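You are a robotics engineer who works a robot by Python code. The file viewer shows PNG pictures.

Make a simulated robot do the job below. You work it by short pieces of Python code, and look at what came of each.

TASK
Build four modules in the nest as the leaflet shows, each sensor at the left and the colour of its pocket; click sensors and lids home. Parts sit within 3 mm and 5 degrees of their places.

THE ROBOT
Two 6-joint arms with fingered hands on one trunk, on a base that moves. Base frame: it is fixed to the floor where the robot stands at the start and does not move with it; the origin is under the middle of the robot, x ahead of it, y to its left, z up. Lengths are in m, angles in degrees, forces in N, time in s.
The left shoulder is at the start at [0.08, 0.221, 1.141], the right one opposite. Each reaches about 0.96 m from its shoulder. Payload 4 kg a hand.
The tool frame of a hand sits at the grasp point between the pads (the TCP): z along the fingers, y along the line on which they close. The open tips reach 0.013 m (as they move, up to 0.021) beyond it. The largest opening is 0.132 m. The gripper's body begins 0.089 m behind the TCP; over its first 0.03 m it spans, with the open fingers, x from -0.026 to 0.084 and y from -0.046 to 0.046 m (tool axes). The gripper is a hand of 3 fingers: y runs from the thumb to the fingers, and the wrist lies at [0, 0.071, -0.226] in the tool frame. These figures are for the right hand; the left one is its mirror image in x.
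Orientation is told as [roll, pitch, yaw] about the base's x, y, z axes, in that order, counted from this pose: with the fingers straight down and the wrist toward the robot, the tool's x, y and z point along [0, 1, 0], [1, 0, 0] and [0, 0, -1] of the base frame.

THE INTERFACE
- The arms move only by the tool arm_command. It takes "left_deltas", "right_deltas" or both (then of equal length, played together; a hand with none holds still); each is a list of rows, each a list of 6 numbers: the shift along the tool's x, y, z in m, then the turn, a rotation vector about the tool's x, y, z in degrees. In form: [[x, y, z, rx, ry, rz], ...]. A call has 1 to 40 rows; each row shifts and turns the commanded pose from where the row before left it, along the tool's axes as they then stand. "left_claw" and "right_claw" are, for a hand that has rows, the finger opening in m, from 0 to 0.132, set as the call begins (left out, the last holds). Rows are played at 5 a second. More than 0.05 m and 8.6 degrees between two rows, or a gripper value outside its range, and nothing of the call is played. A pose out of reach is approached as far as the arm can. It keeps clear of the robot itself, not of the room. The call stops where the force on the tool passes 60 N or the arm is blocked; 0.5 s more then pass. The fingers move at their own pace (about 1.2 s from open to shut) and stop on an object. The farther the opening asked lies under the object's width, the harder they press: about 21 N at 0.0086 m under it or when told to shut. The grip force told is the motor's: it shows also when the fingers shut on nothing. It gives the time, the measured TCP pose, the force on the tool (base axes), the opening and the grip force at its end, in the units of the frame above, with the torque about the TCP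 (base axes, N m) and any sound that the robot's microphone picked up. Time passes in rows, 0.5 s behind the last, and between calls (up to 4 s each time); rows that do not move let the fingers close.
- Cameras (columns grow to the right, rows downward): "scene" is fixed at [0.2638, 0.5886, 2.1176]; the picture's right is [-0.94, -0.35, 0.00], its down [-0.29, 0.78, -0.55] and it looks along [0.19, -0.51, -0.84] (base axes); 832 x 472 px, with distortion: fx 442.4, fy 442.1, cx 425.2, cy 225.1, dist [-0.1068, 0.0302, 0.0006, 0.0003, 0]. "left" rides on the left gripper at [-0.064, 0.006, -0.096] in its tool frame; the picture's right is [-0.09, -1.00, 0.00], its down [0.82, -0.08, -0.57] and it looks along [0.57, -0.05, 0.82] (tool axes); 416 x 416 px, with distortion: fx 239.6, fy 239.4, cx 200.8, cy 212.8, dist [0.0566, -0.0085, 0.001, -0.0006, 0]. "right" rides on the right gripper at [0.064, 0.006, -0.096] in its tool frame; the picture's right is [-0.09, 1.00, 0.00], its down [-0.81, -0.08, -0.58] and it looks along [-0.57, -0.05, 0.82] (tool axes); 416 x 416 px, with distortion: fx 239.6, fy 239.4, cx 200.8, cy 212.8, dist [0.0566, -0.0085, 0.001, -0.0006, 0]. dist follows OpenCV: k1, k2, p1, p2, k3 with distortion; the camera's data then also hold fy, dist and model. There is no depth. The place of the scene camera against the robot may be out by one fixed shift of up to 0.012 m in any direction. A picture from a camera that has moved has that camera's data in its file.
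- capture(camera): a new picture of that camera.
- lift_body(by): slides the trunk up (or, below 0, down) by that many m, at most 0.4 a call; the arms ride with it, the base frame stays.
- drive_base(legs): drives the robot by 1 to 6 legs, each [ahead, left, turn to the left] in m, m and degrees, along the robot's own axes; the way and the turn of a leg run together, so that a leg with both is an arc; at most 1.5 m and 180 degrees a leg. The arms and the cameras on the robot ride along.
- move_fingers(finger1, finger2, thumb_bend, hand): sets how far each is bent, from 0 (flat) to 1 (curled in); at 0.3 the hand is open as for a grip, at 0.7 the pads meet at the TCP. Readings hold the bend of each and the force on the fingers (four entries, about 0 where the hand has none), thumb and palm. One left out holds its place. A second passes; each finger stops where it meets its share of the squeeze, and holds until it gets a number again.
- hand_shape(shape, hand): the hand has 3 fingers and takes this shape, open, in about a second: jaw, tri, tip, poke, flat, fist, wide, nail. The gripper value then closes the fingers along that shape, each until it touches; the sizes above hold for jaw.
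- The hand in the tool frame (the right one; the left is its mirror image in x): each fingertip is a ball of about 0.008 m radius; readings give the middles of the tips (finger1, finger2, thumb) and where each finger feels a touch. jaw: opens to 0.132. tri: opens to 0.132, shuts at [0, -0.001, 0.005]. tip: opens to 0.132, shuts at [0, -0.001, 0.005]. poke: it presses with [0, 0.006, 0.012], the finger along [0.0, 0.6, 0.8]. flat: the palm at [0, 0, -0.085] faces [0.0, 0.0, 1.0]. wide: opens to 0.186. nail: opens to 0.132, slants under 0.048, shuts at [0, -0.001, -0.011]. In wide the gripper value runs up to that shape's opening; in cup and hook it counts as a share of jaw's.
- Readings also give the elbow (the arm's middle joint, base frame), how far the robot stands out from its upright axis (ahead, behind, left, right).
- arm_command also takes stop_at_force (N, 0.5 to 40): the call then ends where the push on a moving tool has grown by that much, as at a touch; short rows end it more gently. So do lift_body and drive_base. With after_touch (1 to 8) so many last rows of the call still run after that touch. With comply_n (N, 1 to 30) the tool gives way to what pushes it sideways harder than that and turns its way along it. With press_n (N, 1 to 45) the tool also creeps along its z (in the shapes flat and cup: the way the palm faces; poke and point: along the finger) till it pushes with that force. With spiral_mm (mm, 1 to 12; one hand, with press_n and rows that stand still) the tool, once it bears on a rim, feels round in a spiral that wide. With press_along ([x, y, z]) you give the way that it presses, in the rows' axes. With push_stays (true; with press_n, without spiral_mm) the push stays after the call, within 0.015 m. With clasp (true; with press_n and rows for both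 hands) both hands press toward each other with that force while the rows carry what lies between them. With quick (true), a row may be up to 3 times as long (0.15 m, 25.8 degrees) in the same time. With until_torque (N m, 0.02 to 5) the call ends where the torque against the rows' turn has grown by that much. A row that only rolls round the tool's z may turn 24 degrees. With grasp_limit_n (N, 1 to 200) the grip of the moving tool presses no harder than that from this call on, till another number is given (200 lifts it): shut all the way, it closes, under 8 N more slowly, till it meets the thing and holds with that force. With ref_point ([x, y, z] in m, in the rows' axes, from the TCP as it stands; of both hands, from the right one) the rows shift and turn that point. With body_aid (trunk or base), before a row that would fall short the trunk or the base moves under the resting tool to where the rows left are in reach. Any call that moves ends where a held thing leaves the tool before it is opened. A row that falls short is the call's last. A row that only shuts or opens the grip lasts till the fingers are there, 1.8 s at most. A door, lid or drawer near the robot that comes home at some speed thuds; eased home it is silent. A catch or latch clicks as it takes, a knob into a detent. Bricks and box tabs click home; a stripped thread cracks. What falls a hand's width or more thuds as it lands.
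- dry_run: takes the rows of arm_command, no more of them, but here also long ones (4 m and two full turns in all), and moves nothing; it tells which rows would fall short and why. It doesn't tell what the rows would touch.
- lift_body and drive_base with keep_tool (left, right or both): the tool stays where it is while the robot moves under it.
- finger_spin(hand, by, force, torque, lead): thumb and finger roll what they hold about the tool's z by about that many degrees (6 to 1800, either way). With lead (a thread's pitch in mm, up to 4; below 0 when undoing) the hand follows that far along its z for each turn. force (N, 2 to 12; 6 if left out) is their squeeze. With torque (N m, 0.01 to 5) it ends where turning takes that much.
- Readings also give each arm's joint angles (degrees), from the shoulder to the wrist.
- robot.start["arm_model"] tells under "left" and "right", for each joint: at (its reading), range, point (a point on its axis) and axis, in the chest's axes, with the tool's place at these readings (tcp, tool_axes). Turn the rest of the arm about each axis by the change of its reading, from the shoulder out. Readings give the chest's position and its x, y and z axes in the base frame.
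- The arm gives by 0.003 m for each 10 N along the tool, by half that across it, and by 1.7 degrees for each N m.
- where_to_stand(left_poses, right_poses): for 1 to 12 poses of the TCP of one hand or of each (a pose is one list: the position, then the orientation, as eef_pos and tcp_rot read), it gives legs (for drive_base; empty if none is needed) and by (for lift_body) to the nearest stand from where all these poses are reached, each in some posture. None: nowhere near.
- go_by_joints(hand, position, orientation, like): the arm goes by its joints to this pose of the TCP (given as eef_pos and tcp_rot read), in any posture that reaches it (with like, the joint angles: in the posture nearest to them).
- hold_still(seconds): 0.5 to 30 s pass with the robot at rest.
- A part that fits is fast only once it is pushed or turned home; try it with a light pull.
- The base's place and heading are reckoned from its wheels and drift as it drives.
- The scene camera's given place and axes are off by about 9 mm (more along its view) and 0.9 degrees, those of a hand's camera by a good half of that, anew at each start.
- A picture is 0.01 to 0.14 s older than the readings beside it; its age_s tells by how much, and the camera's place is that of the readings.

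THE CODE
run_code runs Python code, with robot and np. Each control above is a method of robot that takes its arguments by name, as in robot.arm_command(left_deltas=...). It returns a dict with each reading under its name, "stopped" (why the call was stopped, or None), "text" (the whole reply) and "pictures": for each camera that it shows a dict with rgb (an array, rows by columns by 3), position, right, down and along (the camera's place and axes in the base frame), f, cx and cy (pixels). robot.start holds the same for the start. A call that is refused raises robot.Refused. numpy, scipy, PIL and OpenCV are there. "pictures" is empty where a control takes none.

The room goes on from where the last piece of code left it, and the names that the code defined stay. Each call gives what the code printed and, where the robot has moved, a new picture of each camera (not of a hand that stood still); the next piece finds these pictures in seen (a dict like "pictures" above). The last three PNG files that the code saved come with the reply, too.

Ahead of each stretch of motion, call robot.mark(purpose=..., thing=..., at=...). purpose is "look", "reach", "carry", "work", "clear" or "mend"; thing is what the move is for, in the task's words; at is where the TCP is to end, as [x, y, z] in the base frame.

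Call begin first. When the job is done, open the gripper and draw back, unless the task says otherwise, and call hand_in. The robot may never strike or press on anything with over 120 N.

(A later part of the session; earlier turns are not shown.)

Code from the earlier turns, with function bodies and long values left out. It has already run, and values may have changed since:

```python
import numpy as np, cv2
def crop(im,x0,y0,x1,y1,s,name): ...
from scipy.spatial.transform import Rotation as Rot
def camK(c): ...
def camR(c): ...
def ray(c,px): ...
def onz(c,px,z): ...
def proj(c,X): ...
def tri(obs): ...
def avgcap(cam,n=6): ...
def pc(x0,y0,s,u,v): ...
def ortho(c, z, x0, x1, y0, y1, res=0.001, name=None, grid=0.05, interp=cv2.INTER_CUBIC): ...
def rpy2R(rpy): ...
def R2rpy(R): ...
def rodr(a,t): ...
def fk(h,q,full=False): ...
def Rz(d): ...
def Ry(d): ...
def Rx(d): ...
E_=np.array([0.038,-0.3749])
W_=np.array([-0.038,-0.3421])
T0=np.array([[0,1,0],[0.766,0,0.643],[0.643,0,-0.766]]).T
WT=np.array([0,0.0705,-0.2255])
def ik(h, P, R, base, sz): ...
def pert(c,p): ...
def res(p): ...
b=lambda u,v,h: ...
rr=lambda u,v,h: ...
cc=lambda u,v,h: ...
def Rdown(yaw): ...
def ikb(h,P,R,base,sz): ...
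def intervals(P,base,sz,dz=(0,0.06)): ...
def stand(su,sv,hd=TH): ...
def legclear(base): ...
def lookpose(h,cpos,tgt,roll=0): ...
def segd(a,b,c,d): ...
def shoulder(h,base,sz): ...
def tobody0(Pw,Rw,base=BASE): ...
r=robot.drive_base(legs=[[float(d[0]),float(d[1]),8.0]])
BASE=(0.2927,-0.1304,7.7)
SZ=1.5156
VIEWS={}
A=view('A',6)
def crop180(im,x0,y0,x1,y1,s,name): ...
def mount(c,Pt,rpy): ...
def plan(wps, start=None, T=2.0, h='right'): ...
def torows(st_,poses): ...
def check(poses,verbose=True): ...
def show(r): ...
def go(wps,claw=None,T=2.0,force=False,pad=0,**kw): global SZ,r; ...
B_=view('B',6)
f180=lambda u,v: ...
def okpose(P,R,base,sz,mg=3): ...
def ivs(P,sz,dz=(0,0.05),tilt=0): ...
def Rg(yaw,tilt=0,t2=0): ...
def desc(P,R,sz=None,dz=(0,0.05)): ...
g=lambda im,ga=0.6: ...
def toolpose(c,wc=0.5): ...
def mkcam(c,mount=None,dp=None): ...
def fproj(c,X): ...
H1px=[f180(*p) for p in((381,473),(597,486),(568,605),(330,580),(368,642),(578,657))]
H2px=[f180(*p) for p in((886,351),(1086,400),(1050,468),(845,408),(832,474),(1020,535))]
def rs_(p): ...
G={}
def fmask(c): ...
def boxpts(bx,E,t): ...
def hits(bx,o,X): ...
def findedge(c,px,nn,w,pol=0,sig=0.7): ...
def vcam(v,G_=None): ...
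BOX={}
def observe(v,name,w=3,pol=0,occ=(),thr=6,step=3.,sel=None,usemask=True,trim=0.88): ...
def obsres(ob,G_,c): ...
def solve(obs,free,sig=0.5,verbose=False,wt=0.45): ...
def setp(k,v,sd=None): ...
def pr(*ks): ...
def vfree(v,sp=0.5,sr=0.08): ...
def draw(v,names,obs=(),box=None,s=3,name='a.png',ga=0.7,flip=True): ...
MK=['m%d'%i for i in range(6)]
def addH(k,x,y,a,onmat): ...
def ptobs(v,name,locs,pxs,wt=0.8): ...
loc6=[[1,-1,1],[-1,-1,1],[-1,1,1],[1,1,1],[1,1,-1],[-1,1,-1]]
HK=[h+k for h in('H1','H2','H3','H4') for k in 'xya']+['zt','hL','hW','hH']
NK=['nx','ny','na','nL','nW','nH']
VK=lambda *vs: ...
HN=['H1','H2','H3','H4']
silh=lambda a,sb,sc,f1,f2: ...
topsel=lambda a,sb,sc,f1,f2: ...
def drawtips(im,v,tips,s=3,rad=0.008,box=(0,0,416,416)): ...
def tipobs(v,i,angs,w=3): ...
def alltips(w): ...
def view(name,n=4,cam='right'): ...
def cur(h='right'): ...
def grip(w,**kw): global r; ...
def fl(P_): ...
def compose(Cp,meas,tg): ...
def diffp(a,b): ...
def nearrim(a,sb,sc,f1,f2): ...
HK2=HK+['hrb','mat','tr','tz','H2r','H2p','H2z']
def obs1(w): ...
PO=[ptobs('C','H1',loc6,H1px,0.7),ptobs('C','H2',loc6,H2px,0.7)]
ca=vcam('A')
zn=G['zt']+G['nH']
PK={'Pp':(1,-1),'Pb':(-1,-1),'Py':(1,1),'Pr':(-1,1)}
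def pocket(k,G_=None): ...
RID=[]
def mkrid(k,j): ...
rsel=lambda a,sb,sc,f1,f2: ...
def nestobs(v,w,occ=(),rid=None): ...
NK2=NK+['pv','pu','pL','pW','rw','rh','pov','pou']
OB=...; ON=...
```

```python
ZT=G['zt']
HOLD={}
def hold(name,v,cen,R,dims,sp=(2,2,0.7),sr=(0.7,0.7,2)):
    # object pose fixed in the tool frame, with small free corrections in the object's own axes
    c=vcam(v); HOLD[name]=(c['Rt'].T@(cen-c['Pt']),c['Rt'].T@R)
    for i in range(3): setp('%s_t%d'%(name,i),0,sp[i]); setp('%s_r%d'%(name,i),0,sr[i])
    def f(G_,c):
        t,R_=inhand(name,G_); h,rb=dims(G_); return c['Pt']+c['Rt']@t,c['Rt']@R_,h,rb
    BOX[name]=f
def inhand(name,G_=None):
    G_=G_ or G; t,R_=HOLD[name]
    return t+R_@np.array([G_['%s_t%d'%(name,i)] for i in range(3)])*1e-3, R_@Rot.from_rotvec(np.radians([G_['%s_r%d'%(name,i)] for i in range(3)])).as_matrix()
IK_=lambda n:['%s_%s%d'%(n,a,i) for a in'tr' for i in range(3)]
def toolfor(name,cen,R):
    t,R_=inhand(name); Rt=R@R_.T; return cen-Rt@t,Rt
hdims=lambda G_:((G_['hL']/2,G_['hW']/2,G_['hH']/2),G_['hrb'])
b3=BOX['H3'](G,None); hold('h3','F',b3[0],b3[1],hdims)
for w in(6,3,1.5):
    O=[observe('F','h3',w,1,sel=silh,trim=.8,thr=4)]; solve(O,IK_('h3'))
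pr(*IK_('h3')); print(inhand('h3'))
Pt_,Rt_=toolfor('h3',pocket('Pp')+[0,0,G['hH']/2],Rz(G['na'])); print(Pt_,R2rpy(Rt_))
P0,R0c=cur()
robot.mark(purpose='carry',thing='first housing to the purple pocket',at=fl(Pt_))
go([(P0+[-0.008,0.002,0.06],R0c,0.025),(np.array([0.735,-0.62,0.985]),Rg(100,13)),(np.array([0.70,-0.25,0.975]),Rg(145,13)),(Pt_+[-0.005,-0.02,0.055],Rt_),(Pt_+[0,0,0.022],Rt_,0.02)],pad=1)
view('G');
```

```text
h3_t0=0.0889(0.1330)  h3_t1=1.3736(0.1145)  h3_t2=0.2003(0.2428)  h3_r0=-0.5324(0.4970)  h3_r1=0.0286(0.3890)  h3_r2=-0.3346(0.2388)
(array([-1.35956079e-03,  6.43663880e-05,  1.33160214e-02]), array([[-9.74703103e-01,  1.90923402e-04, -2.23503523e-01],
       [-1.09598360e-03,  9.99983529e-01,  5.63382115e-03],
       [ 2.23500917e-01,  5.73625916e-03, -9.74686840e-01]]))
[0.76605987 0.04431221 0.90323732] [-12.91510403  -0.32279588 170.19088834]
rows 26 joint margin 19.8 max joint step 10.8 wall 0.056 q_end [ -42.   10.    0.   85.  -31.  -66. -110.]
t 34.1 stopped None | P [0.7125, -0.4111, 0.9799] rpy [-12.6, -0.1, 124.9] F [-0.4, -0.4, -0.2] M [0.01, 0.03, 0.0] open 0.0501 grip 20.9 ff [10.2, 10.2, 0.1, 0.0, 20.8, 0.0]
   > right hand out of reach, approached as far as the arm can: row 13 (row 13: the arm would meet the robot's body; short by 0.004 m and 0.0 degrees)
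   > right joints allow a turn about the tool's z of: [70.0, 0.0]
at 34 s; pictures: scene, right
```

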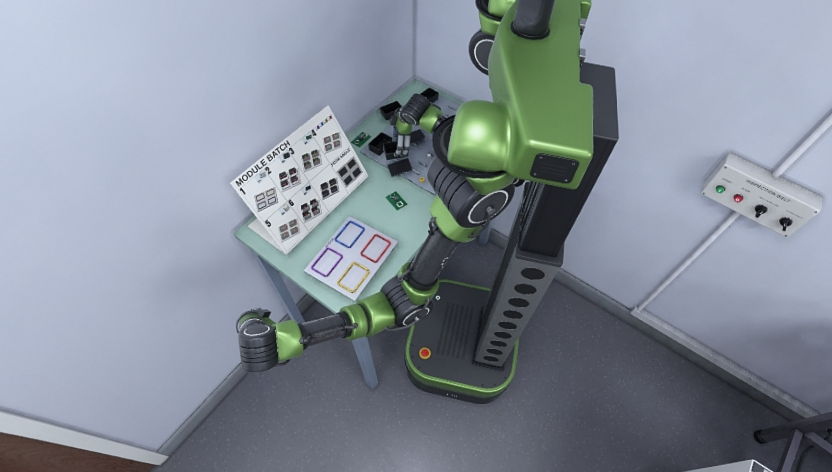

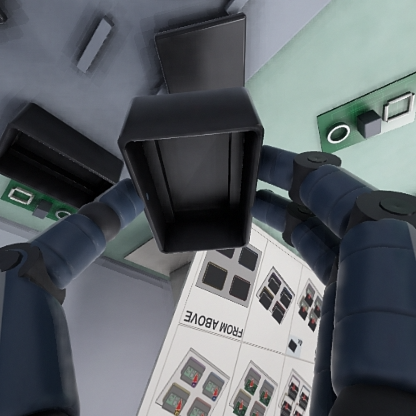

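```python
print(r['right_joint angles'],r['right_elbow'],r['chest position'])
def dry(wps,T=2.0,start=None):
    st_,poses=plan(wps,T=T,start=start); w,qs=check(poses); d=robot.dry_run(right_deltas=torows(st_,poses)[:40]); print(d['text']); return d,qs
d,qs=dry([(np.array([0.70,-0.25,0.975]),Rg(145,13)),(Pt_+[-0.005,-0.02,0.055],Rt_),(Pt_+[0,0,0.022],Rt_,0.02)])
print(d.keys()); print(np.round(qs))
d,qs=dry([(np.array([0.74,-0.33,0.975]),Rg(125,3)),(np.array([0.74,-0.15,0.975]),Rg(145,8)),(Pt_+[-0.005,-0.02,0.055],Rt_),(Pt_+[0,0,0.022],Rt_,0.02)])
print(np.round(qs))
```

```text
[18.6, -22.7, 0.0, 126.6, -20.7, -67.5, -129.4] [0.292, -0.3211, 1.1534] [0.2957, -0.1319, 1.5153]
rows 15 joint margin 19.7 max joint step 8.5 wall 0.307 q_end [ -42.   10.    0.   85.  -31.  -66. -110.]
every row is in reach
right fingertips at the last pose, as now bent (base frame): [[0.729, 0.038, 0.923], [0.733, 0.061, 0.928], [0.796, 0.038, 0.927]]
dict_keys(['stopped', 'text', 'every row is in reach', 'right fingertips at the last pose, as now bent (base frame)', 'pictures'])
[[  16.  -23.    0.  127.  -21.  -68. -128.]
 [  10.  -24.    0.  127.  -23.  -68. -126.]
 [   2.  -24.    0.  127.  -25.  -69. -123.]
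 [  -7.  -24.    0.  127.  -27.  -70. -119.]
 [ -15.  -23.    0.  126.  -28.  -72. -116.]
 [ -21.  -19.    0.  123.  -29.  -74. -114.]
 [ -26.  -15.    0.  119.  -30.  -75. -113.]
 [ -31.  -11.    0.  115.  -30.  -75. -113.]
 [ -34.   -6.    0.  110.  -30.  -75. -113.]
 [ -37.   -2.    0.  105.  -30.  -74. -113.]
 [ -39.    3.    0.   99.  -29.  -73. -114.]
 [ -41.    7.    0.   94.  -29.  -71. -114.]
 [ -42.    9.    0.   89.  -30.  -69. -112.]
 [ -42.   10.    0.   86.  -30.  -67. -111.]
 [ -42.   10.    0.   85.  -31.  -66. -110.]]
rows 14 joint margin 21.4 max joint step 9.5 wall 0.284 q_end [ -42.   10.    0.   85.  -31.  -66. -110.]
every row is in reach
right fingertips at the last pose, as now bent (base frame): [[0.729, 0.038, 0.923], [0.733, 0.061, 0.928], [0.796, 0.038, 0.928]]
[[  15.  -21.    0.  126.  -24.  -70. -127.]
 [   6.  -18.    0.  123.  -30.  -77. -121.]
 [  -4.  -14.    0.  120.  -34.  -84. -116.]
 [ -11.  -12.    0.  118.  -35.  -87. -114.]
 [ -18.  -11.    0.  117.  -36.  -87. -111.]
 [ -24.   -9.    0.  116.  -36.  -87. -110.]
 [ -29.   -7.    0.  113.  -35.  -86. -109.]
 [ -33.   -4.    0.  109.  -34.  -83. -109.]
 [ -37.   -0.    0.  105.  -33.  -80. -111.]
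 [ -39.    3.    0.  100.  -31.  -76. -112.]
 [ -41.    7.    0.   94.  -30.  -72. -113.]
 [ -42.    9.    0.   89.  -30.  -69. -112.]
 [ -42.   10.    0.   86.  -30.  -67. -111.]
 [ -42.   10.    0.   85.  -31.  -66. -110.]]
at 34 s; pictures: scene
```

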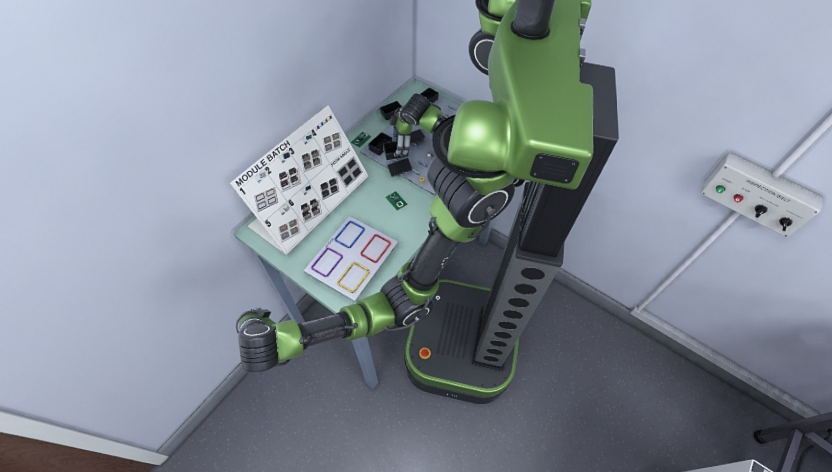

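```python
import re
def fkw(q,base=None,sz=None):
    base=base or BASE; sz=sz or SZ
    B=Rz(base[2]); S=np.array([base[0],base[1],sz])+B@np.array([0.0796,-0.221,0]); A_=B@Rz(-q[0])
    e=A_@Ry(-q[1])@np.array([E_[0],0,E_[1]]); F=A_@Ry(-(q[1]+q[3])); w=S+e+F@np.array([W_[0],0,W_[1]])
    R=F@Rz(-q[4])@Ry(-q[5])@Rz(-q[6])@T0
    return w-R@WT,R
qn=np.array(r['right_joint angles']); print(fkw(qn)[0],R2rpy(fkw(qn)[1]),cur()[0])
LIM={}
for j1 in(-60,-40,-20,0,20,40,60,80,100):
    qa=np.array([j1,-5,0,110,-30,-80,-110.]); qs=[qn+(qa-qn)*t for t in np.linspace(0.15,1,7)]
    j2s=np.arange(-8,-60,-2.)
    qs+=[np.array([j1,j2,0,min(105-j2,135),-30,-80,-110.]) for j2 in j2s]
    d=robot.dry_run(right_deltas=torows(cur(),[fkw(q) for q in qs]))
    m=re.search(r'row[s]? (\d+)',d['text']); t=d['text'].split('\n')[0]
    print(j1,None if not m else (int(m.group(1)),j2s[max(int(m.group(1))-8,0)]),t[:230])
```

```text
[ 0.70997868 -0.41169916  0.98016203] [-1.28401956e+01 -2.04795210e-02  1.24845562e+02] [ 0.7125 -0.4111  0.9799]
-60 None every row is in reach
-40 None every row is in reach
-20 None every row is in reach
0 None every row is in reach
20 (16, np.float64(-24.0)) right hand would fall short: row 16, 17, 18, 19, 20, 21, 22, 23, 24, 25, 26, 27, 28, 29, 30, 31, 32, 33 (row 16: the arm would meet the robot's body; short by 0.011 m and 0.0 degrees; no clear posture reaches the last pose from he
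40 (16, np.float64(-24.0)) right hand would fall short: row 16, 17, 18, 19, 20, 21, 22, 23, 24, 25, 26, 27, 28, 29, 30, 31, 32, 33 (row 16: the arm would meet the robot's body; short by 0.005 m and 0.0 degrees; no clear posture reaches the last pose from he
60 (20, np.float64(-32.0)) right hand would fall short: row 20, 21, 22, 23, 24, 25, 26, 27, 28, 29, 30, 31, 32, 33 (row 20: the arm would meet the robot's body; short by 0.022 m and 2.0 degrees; the last pose is in reach with the trunk moved by 0.05 m; with
80 None every row is in reach
100 None every row is in reach
at 34 s; pictures: scene
```

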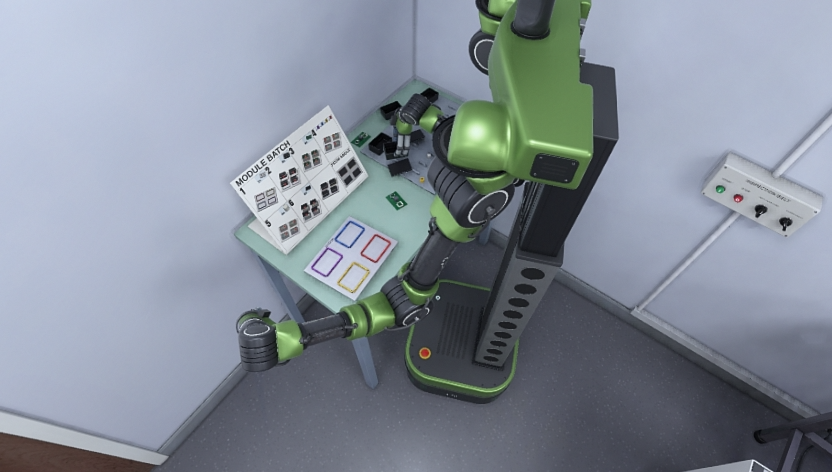

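```python
_ik0=ik
def ikb(h,P,R,base,sz):
    o=[x for x in _ik0(h,P,R,base,sz) if x[1][5]<0]
    if not o: return None
    m,q,e,w=o[0]
    if h=='right':
        lim=np.interp(q[0],[0,5,15,45,60,72,80],[-66,-30,-22.5,-22.5,-30,-45,-66]); m=min(m,q[1]-lim)
    return m,q,e,w
def go(wps,claw=None,T=2.0,force=False,pad=0,**kw):
    global r,SZ
    st_,poses=plan(wps,T=T); w,qs=check(poses)
    if w<0.3 and not force: print(np.round([q for q in qs if q is not None])); raise RuntimeError('path infeasible')
    rows=torows(st_,poses)+[[0.]*6]*pad
    if len(rows)>40: raise RuntimeError('too many rows %d'%len(rows))
    d=robot.dry_run(right_deltas=rows)
    if 'every row is in reach' not in d['text']: print(d['text']); print(np.round(qs)); raise RuntimeError('dry run short')
    if claw is not None: kw['right_claw']=float(claw)
    r=robot.arm_command(right_deltas=rows,**kw)
    SZ=r['chest position'][2]; show(r); print('   err mm/deg',*diffp(cur(),poses[-1])); return r
def show(r):
    print('t',r['time_s'],'stopped',r['stopped'],'| P',r['right_eef_pos'],'rpy',r['right_tcp_rot'],'F',r['right_force'],'M',r['right_moment'],'open',r['right_opening'],'grip',r['right_finger_force'],'ff',r['right_finger forces'])
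    known=('time_s','left_','right_','trunk','robot x','stands','chest','stops so far','right joints allow')
    for l in r['text'].split('\n'):
        if not l.startswith(known): print('   >',l)
go([(np.array([0.735,-0.30,0.975]),Rg(130,7)),(np.array([0.745,-0.15,0.972]),Rg(150,11)),(Pt_+[-0.005,-0.02,0.055],Rt_),(Pt_+[0,0,0.022],Rt_,0.02)],pad=1)
view('G2')
draw('G2',RID+['h3'],name='a.png',ga=0.7);
```

```text
rows 14 joint margin 0.6 max joint step 9.8 wall 0.301 q_end [ -42.   10.    0.   85.  -31.  -66. -110.]
t 38.1 stopped None | P [0.7624, 0.0431, 0.9309] rpy [-13.2, -0.1, 170.4] F [0.5, -0.1, -0.6] M [0.0, -0.01, 0.0] open 0.0497 grip 21.5 ff [10.0, 10.0, 0.0, 0.0, 19.9, 0.0]
   err mm/deg [-3.7 -1.2  5.7] [ 0.24 -0.27  0.21]
at 38 s; pictures: scene, right, a.png
```

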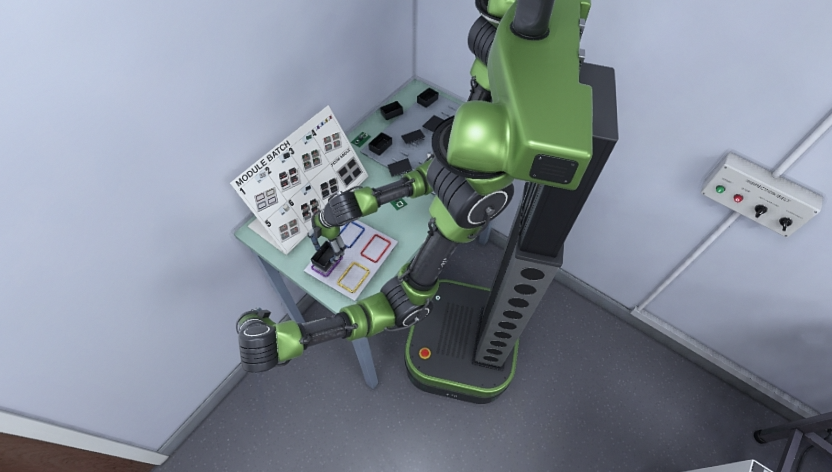

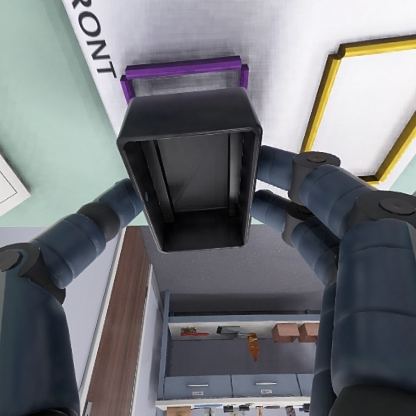

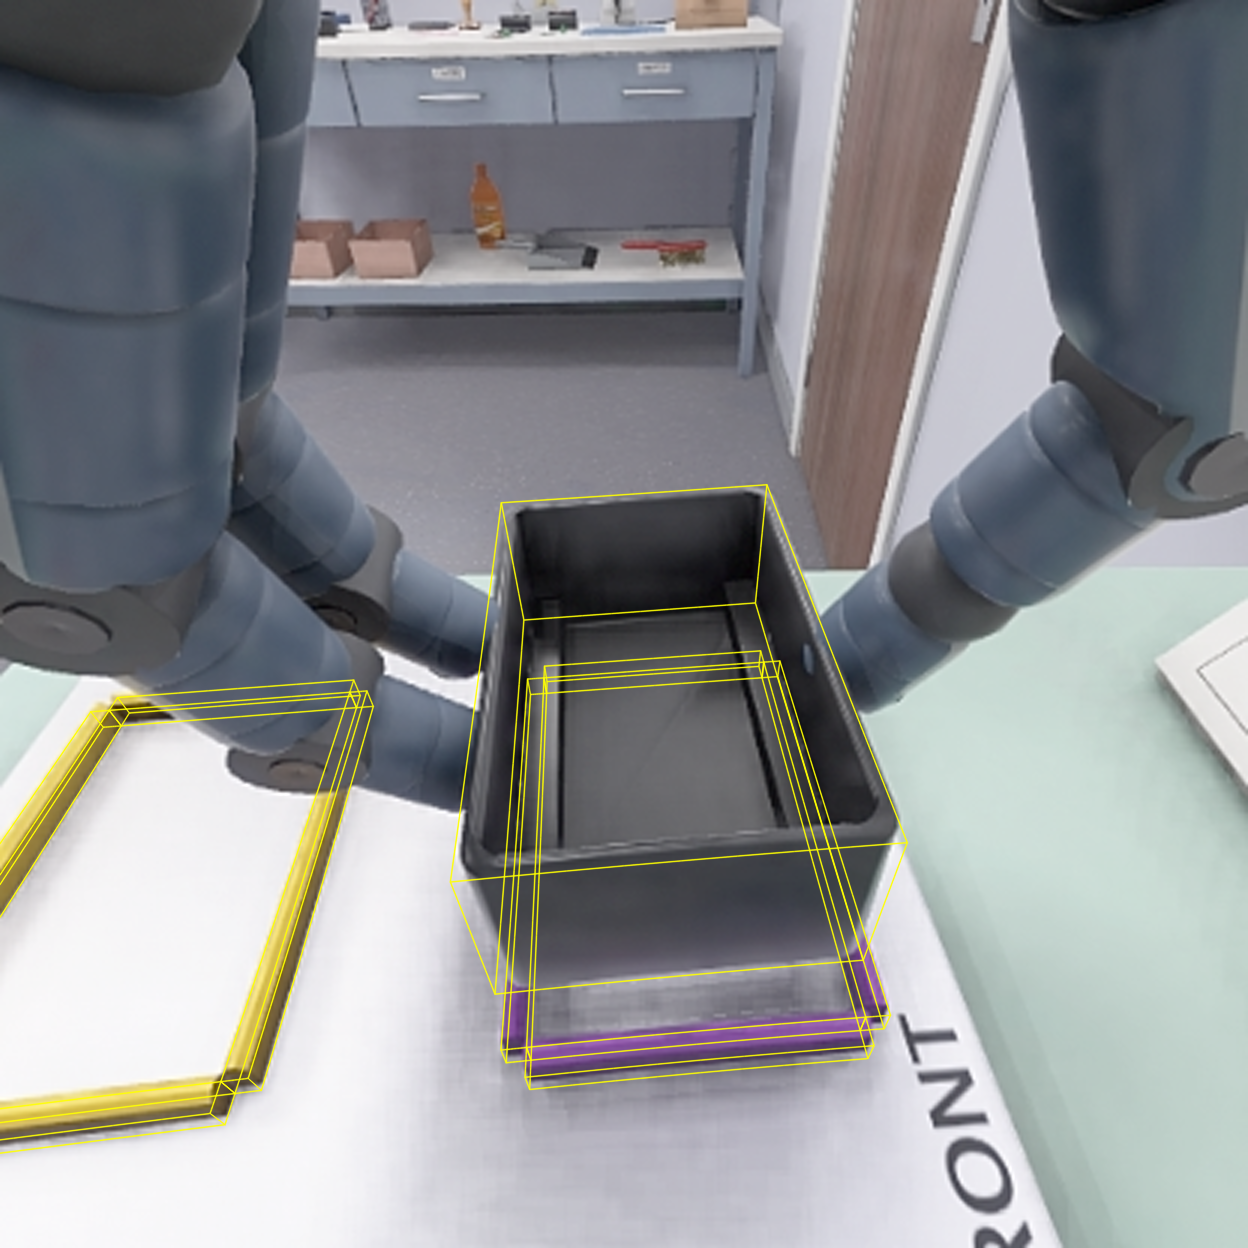

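```python
OBS1=OB
for w in(4,2,1.5):
    ON=nestobs('A',1.5)+nestobs('B',1.5); OG=nestobs('G2',w,['h3'])+[observe('G2','h3',min(w,2),0,sel=silh,trim=.8,thr=4),observe('F','h3',1.5,1,sel=silh,trim=.8,thr=4)]
    solve(OBS1+ON+OG,MK+HK2+NK2+IK_('h3')+VK('A','B','C','D','E','G2'),verbose=w==1.5)
pr(*MK);pr(*HK2);pr(*NK2);pr(*IK_('h3')); print(np.round([G[k] for k in vfree('G2')],2))
draw('G2',RID+['h3'],OG,name='a.png',ga=0.7)
def rel(v,name,cen,R):
    b=BOX[name](G,vcam(v)); print('held - target [mm, target axes]',np.round(R.T@(b[0]-cen)*1e3,2),'rot',np.round(np.degrees(Rot.from_matrix(R.T@b[1]).as_rotvec()),2))
rel('G2','h3',pocket('Pp')+[0,0,G['hH']/2],Rz(G['na']))
```

```text
A nest:79/0.14 Pp0:9/0.07 Pp1:8/0.07 Pp2:10/0.09 Pp3:6/0.07 Pb0:14/0.08 Pb1:10/0.05 Pb2:14/0.12 Pb3:8/0.05 Py0:10/0.12 Py1:8/0.15 Py2:10/0.08 Py3:8/0.68 Pr0:16/0.21 Pr1:14/0.07 Pr2:16/0.13 Pr3:10/0.20
B nest:21/0.16 Pb1:14/0.05 Pb2:17/0.09 Pb3:9/0.03
C H1:72/0.17 H2:53/0.23 tip0:11/1.26 tip1:9/0.21 tip2:13/0.24
D H2:35/0.30 H3:73/0.15 H4:115/0.11 tip1:12/0.33 tip2:14/0.62
E H2:22/0.10 H3:147/0.13 H4:50/0.14 tip0:12/1.16 tip1:12/0.18 tip2:13/0.38
F h3:121/0.29
G2 Pp1:23/0.09 Pp2:1/0.32 Py0:19/0.17 Py1:18/0.12 Py2:22/0.18 Py3:2/0.26 h3:125/0.73
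m0=-0.3569(0.1213)  m1=-0.8068(0.1300)  m2=-0.6300(0.1107)  m3=-4.2771(0.3570)  m4=0.0856(0.3683)  m5=-1.3733(0.6737)
H1x=0.8157(0.0010)  H1y=-0.4838(0.0007)  H1a=74.8201(0.6551)  H2x=0.8536(0.0007)  H2y=-0.6797(0.0006)  H2a=46.8221(0.5593)  H3x=0.8340(0.0007)  H3y=-0.8122(0.0004)  H3a=-7.3330(0.2088)  H4x=0.7451(0.0005)  H4y=-0.8074(0.0005)  H4a=69.4885(0.1778)  zt=0.8650(0.0008)  hL=0.0805(0.0006)  hW=0.0537(0.0003)  hH=0.0318(0.0006)  hrb=0.0009(0.0005)  mat=0.0048(0.0005)  tr=0.0082(0.0002)  tz=0.0001(0.0007)  H2r=1.7365(0.6840)  H2p=3.9725(0.8767)  H2z=0.0012(0.0007)
nx=0.7044(0.0005)  ny=-0.0032(0.0008)  na=80.1532(0.1273)  nL=0.2481(0.0011)  nW=0.1993(0.0007)  nH=0.0095(0.0011)  pv=0.1242(0.0005)  pu=0.1043(0.0004)  pL=0.0830(0.0005)  pW=0.0560(0.0004)  rw=0.0043(0.0002)  rh=0.0060(0.0004)  pov=0.0006(0.0005)  pou=-0.0003(0.0002)
h3_t0=0.2923(0.4598)  h3_t1=1.1913(0.1795)  h3_t2=-0.0324(0.5887)  h3_r0=-0.2205(0.4509)  h3_r1=0.0370(0.3649)  h3_r2=-0.2633(0.2178)
[ 0.    0.01  0.   -0.   -0.13 -0.08]
held - target [mm, target axes] [-2.41  2.79 27.86] rot [ 0.07 -0.29  0.22]
at 38 s; pictures: a.png
```

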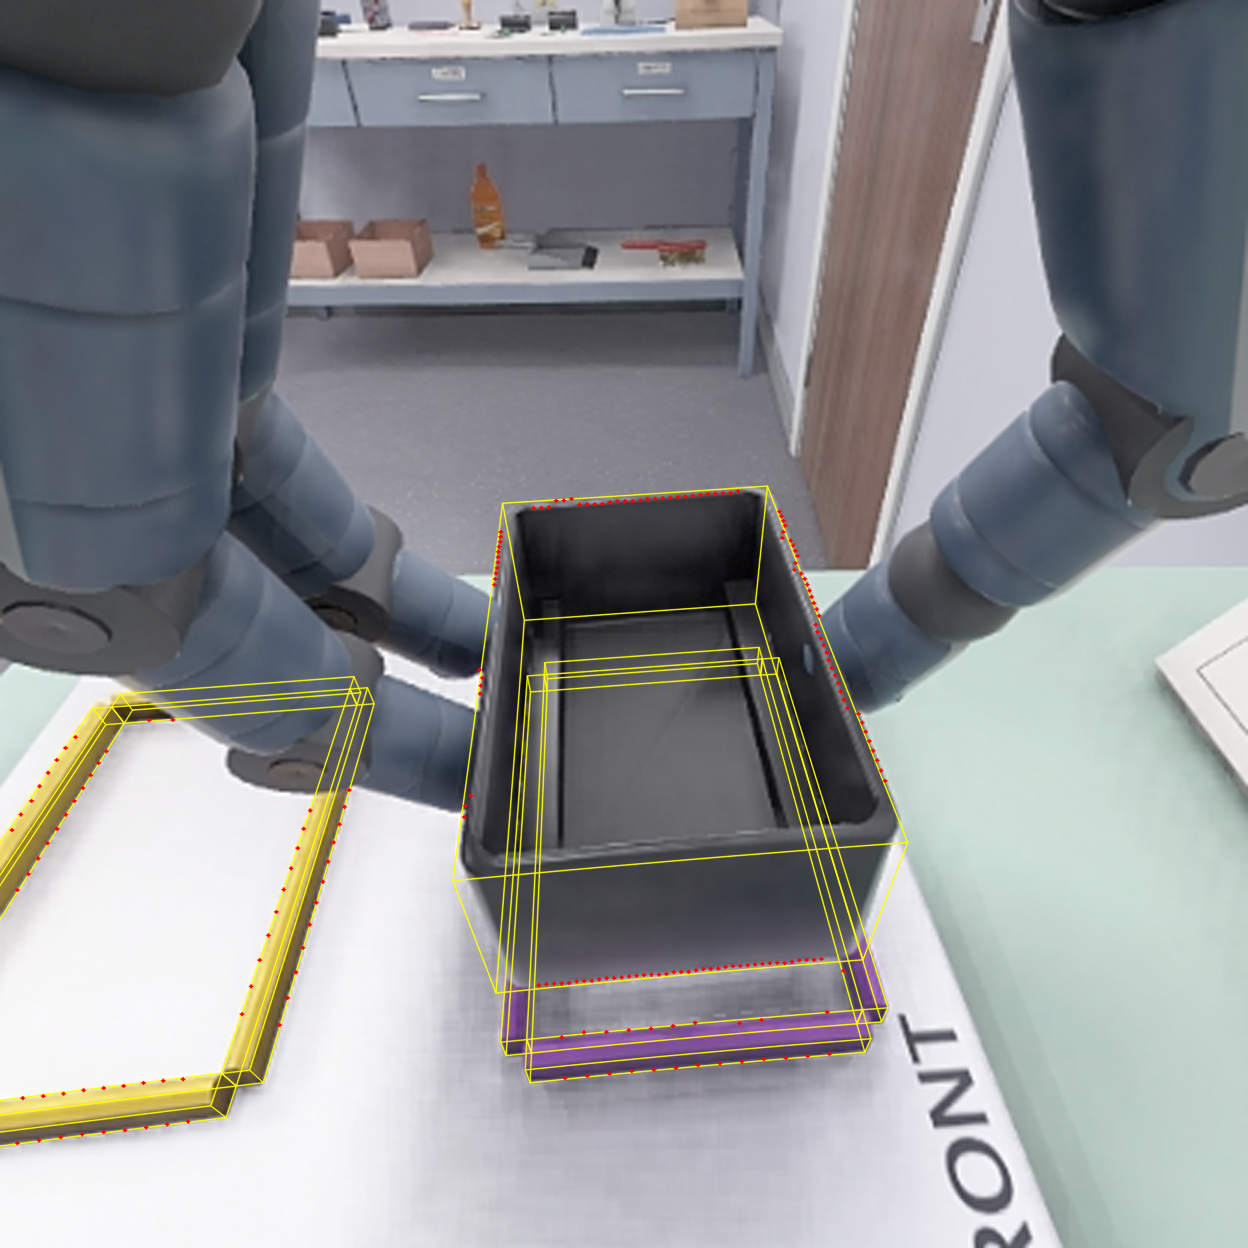

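```python
LASTV=[None,None]
_cur=cur
def cur(h='right'):
    if h=='right' and LASTV[1] is r and LASTV[0] in VIEWS:
        c=vcam(LASTV[0]); return c['Pt'],c['Rt']
    return _cur(h)
_view=view
def view(name,n=4,cam='right'):
    c=_view(name,n,cam)
    if cam=='right': LASTV[:]=[name,r]
    return c
LASTV[:]=['G2',r]
Z=np.array([0,0,1.])
Pt_,Rt_=toolfor('h3',pocket('Pp')+Z*G['hH']/2,Rz(G['na']))
go([(Pt_+Z*0.013,Rt_,0.005),(Pt_-Z*0.002,Rt_,0.004)],T=1,stop_at_force=4)
view('G3'); rel('G3','h3',pocket('Pp')+Z*G['hH']/2,Rz(G['na']))
draw('G3',RID+['h3'],name='a.png',ga=0.7);
```

```text
rows 8 joint margin 48.3 max joint step 1.1 wall 0.327 q_end [ -43.   11.    0.   80.  -32.  -63. -107.]
t 39.9 stopped stopped in row 7 (right hand): the force on the tool changed by as much as was asked; the commanded pose now lies on the row's line, as far along as the tool got | P [0.7662, 0.0436, 0.9124] rpy [-12.7, 0.0, 170.4] F [-1.4, 0.0, 0.4] M [-0.01, 0.05, 0.0] open 0.0496 grip 21.2 ff [10.6, 10.7, 0.0, 0.1, 19.4, 0.1]
   > stopped in row 7 (right hand): the force on the tool changed by as much as was asked; the commanded pose now lies on the row's line, as far along as the tool got
   err mm/deg [ 0.3 -1.6 11.1] [-0.22  0.03  0.26]
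held - target [mm, target axes] [-1.18 -1.24  9.44] rot [-0.02  0.31  0.23]
at 40 s; pictures: scene, right, a.png
```

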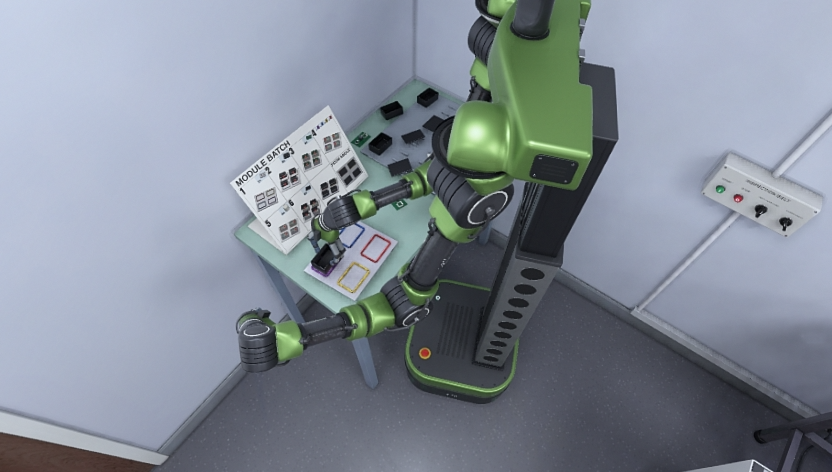

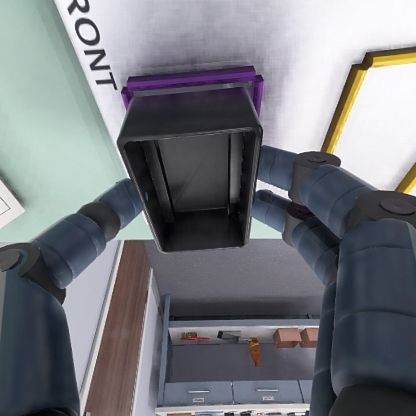

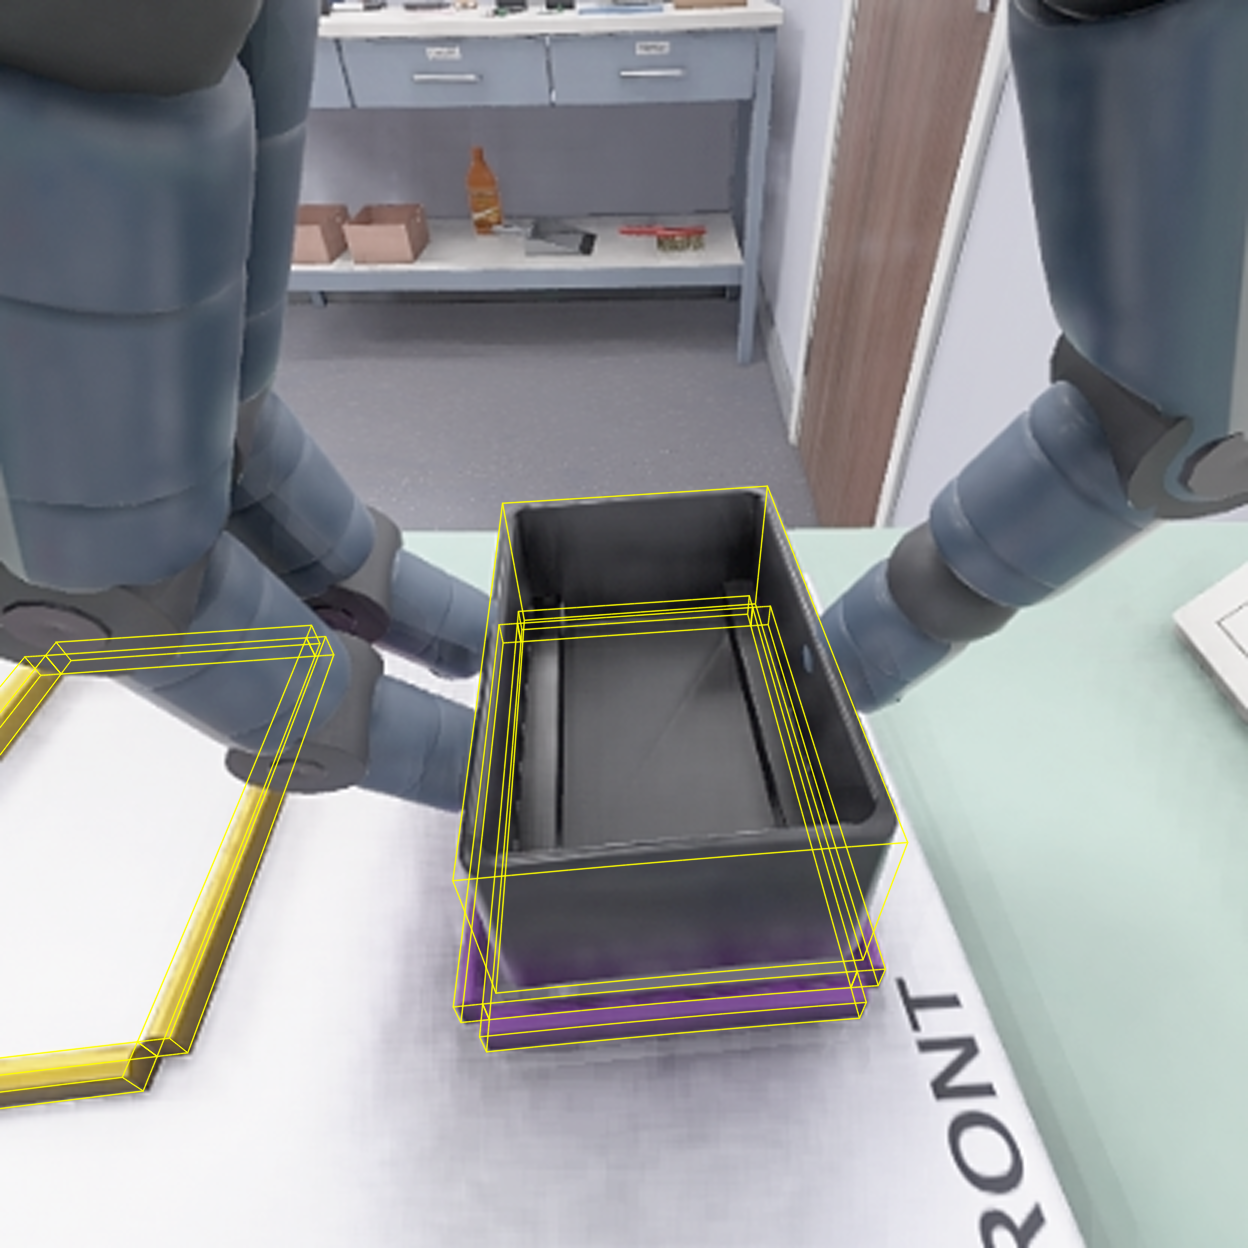

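```python
def fitview(v,held=None,occ=(),extra=lambda w:[],free=(),ws=(3,1.5),rid=None,verbose=True,pol=0):
    for w in ws:
        O=nestobs(v,w,list(occ)+([held] if held else []),rid)+extra(w)
        solve(O,vfree(v)+list(free),verbose=verbose and w==ws[-1])
    print(v,'dp',np.round([G[k] for k in vfree(v)],2)); return O
O=fitview('G3','h3',extra=lambda w:[observe('G3','h3',min(w,2),0,sel=silh,trim=.8,thr=4)],free=IK_('h3'))
pr(*IK_('h3')); rel('G3','h3',pocket('Pp')+Z*G['hH']/2,Rz(G['na']))
Lx=avgcap('left',4); crop180(Lx['rgb'],140,140,290,260,7,'b.png')
draw('G3',[],O,box=(100,40,290,160),s=6,name='a.png',ga=0.7);
```

```text
G3 nest:1/0.04 Pp0:1/0.42 Pp1:29/0.09 Py0:4/0.58 Py1:10/0.09 Py2:19/0.22 Py3:1/0.97 h3:118/0.24
G3 dp [ 0.01  0.04  0.   -0.43  0.01  0.46]
h3_t0=0.2386(0.1351)  h3_t1=0.9039(0.1328)  h3_t2=0.0987(0.2485)  h3_r0=-0.7014(0.5018)  h3_r1=1.2176(0.3662)  h3_r2=-0.2086(0.2476)
held - target [mm, target axes] [-1.3  -1.09 10.03] rot [-0.46  1.48  0.29]
at 40 s; pictures: b.png, a.png
```

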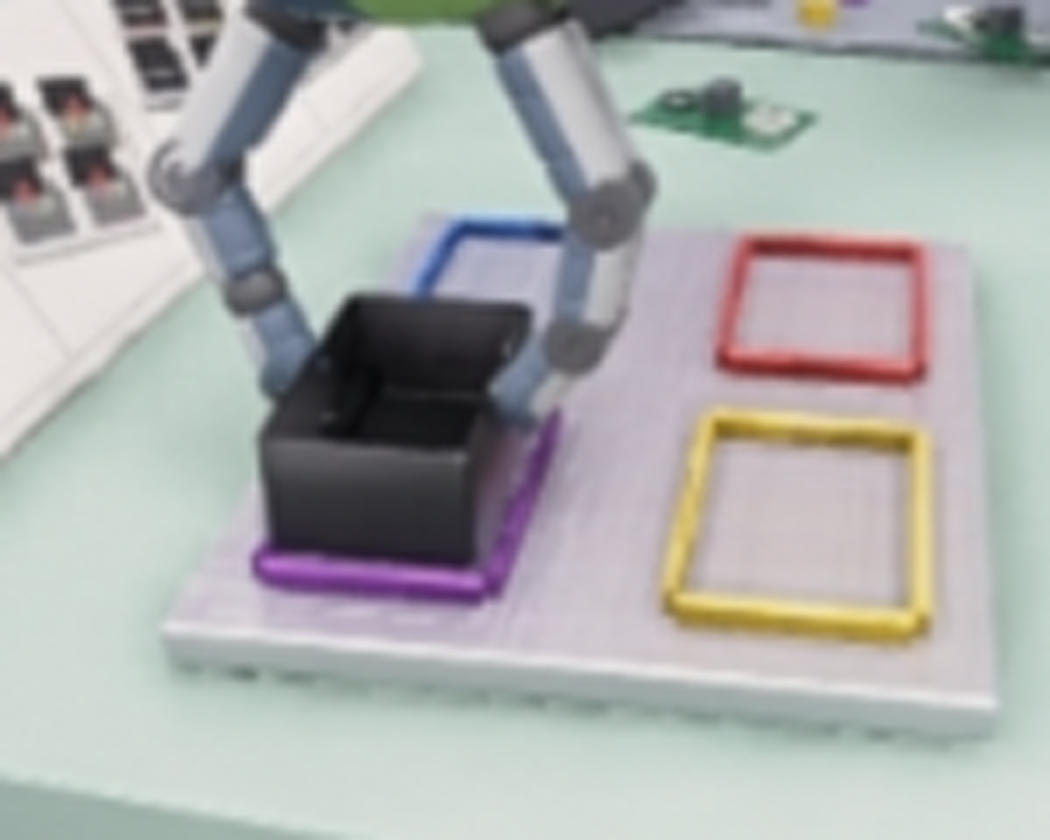

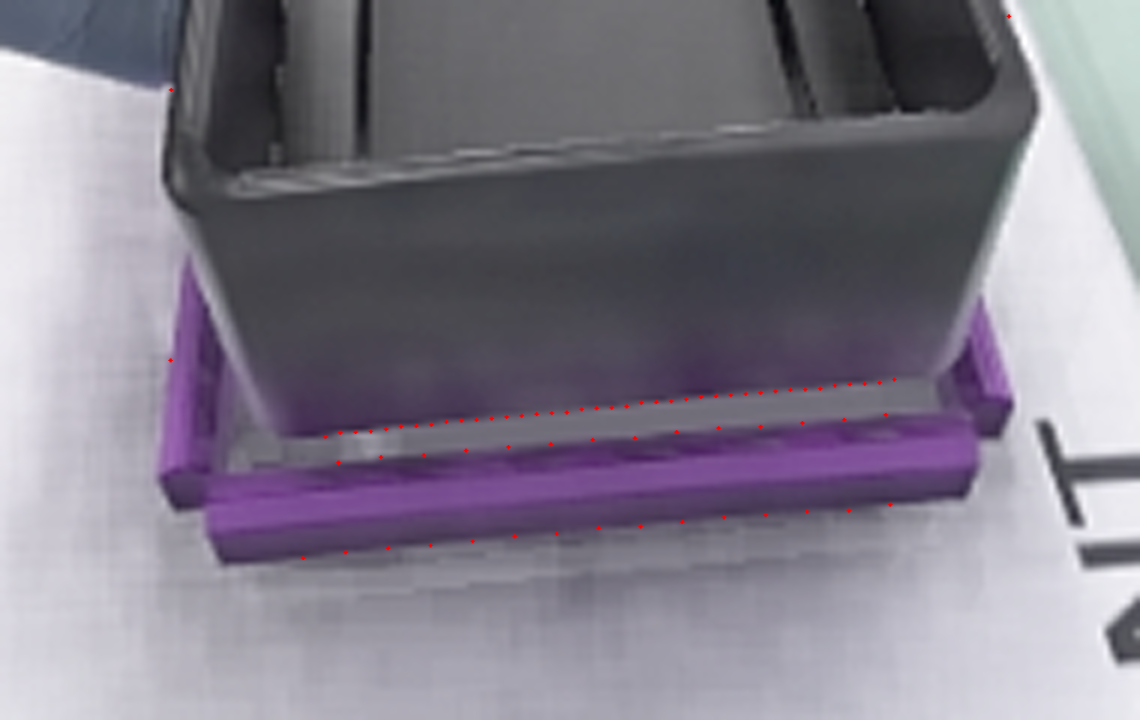

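```python
G['h3_r1']=0.5; G['h3_r0']=-0.3
Pt_,Rt_=toolfor('h3',pocket('Pp')+Z*G['hH']/2,Rz(G['na']))
go([(Pt_+Z*0.008,Rt_,0.002),(Pt_-Z*0.002,Rt_,0.003)],T=1,pad=1,stop_at_force=8)
view('G4'); O=fitview('G4','h3',extra=lambda w:[observe('G4','h3',min(w,2),0,sel=silh,trim=.8,thr=4,occ=RID)],free=IK_('h3'))
rel('G4','h3',pocket('Pp')+Z*G['hH']/2,Rz(G['na']))
draw('G4',[],O,box=(100,40,290,160),s=6,name='a.png',ga=0.7);
Lx=avgcap('left',4); crop180(Lx['rgb'],140,140,290,260,7,'b.png')
```

```text
rows 6 joint margin 50.6 max joint step 0.6 wall 0.326 q_end [ -43.   10.    0.   80.  -32.  -63. -107.]
t 41.7 stopped stopped in row 7 (right hand): the force on the tool changed by as much as was asked; the commanded pose now lies on the row's line, as far along as the tool got | P [0.766, 0.045, 0.9064] rpy [-13.6, -0.2, 170.1] F [-2.1, -3.7, 1.3] M [-0.01, 0.07, 0.0] open 0.0497 grip 20.9 ff [11.0, 10.5, 0.1, 0.0, 20.8, 0.0]
   > stopped in row 7 (right hand): the force on the tool changed by as much as was asked; the commanded pose now lies on the row's line, as far along as the tool got
   err mm/deg [ 0.4 -0.2  5.3] [0.23 0.07 0.01]
G4 nest:2/0.85 Pp0:1/0.20 Pp1:28/0.16 Py0:3/0.20 Py1:8/0.22 Py2:18/0.34 h3:80/0.11
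G4 dp [ 0.01  0.03 -0.03 -0.57 -0.83 -0.18]
held - target [mm, target axes] [-3.33 -0.23  3.9 ] rot [-0.03 -0.27  0.17]
at 42 s; pictures: scene, right, a.png, b.png
```

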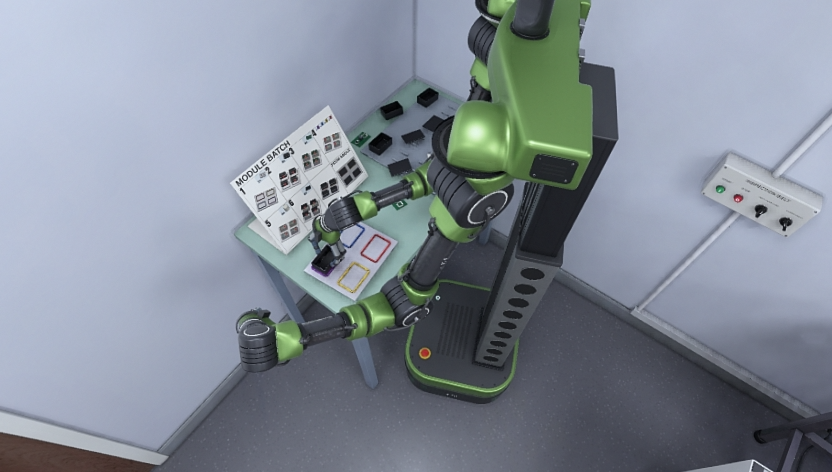

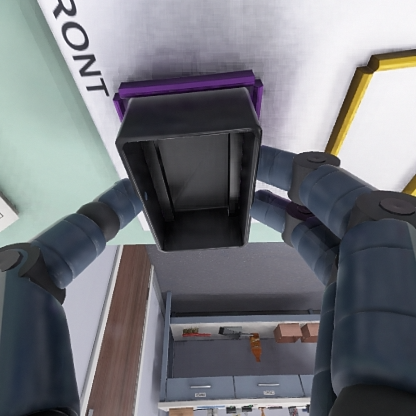

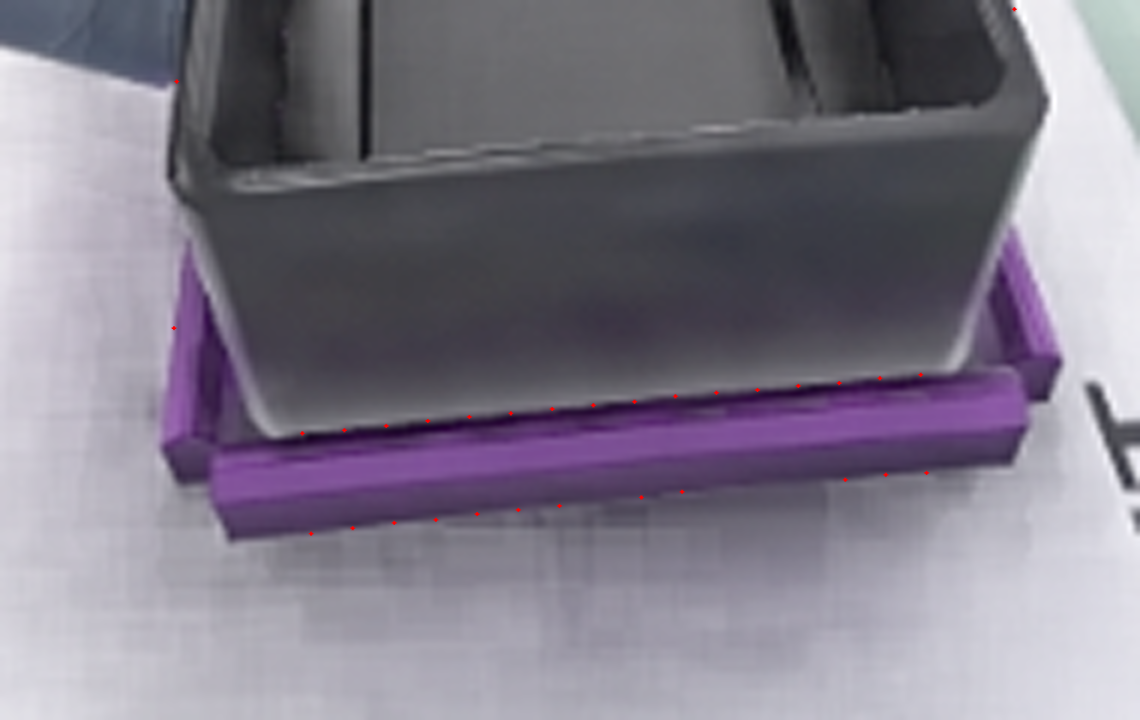

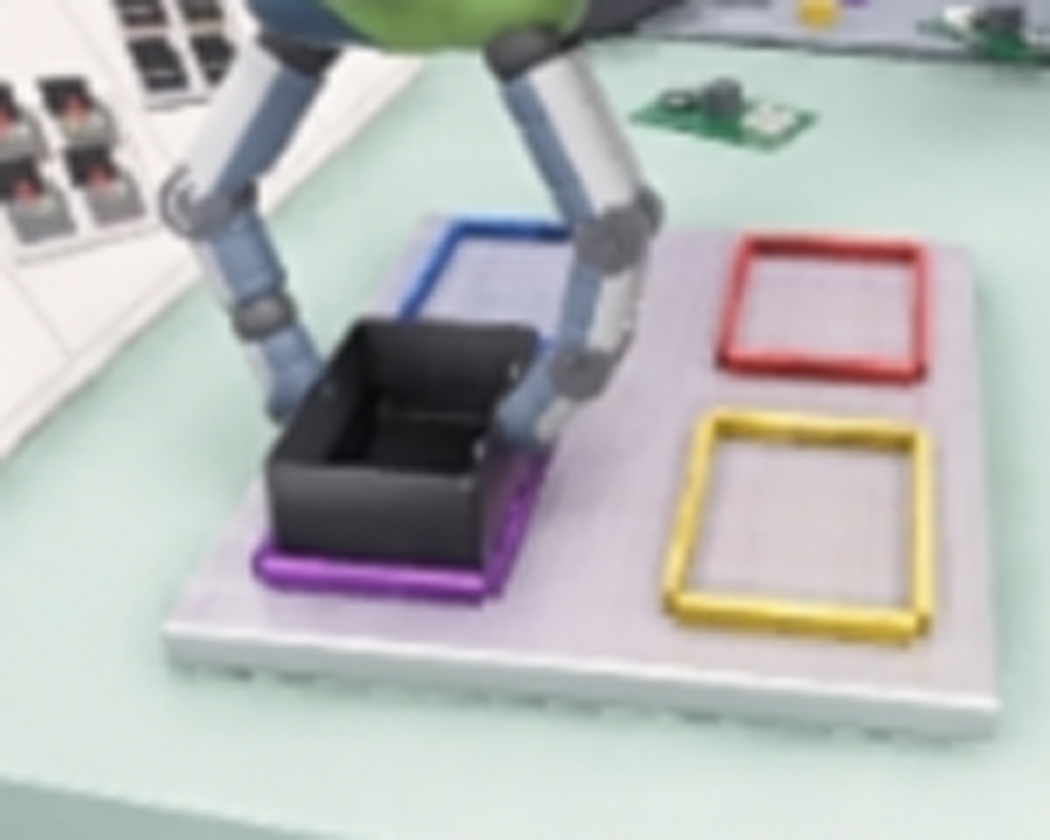

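```python
def down(): 
    return [float(x) for x in cur()[1].T@(-Z)]
def rows_world(ds):
    R_=cur()[1]; return [[float(x) for x in R_.T@np.array(d)]+[0.,0.,0.] for d in ds]
def cmd(rows,**kw):
    global r
    r=robot.arm_command(right_deltas=rows,**kw); show(r); return r
cmd(rows_world([[-0.0003,-0.0012,0]]+[[0,0,0]]*6),press_n=6,press_along=down())
view('G5'); 
draw('G5',[],[],box=(100,40,290,160),s=6,name='a.png',ga=0.7);
Lx=avgcap('left',4); crop180(Lx['rgb'],140,140,290,260,7,'b.png')
```

```text
t 43.3 stopped None | P [0.7661, 0.0449, 0.9061] rpy [-13.8, -0.2, 170.0] F [-1.7, -1.2, 5.3] M [-0.02, 0.1, 0.01] open 0.0497 grip 21.3 ff [11.4, 10.7, 0.0, 0.0, 20.4, 0.0]
at 43 s; pictures: scene, a.png, b.png
```

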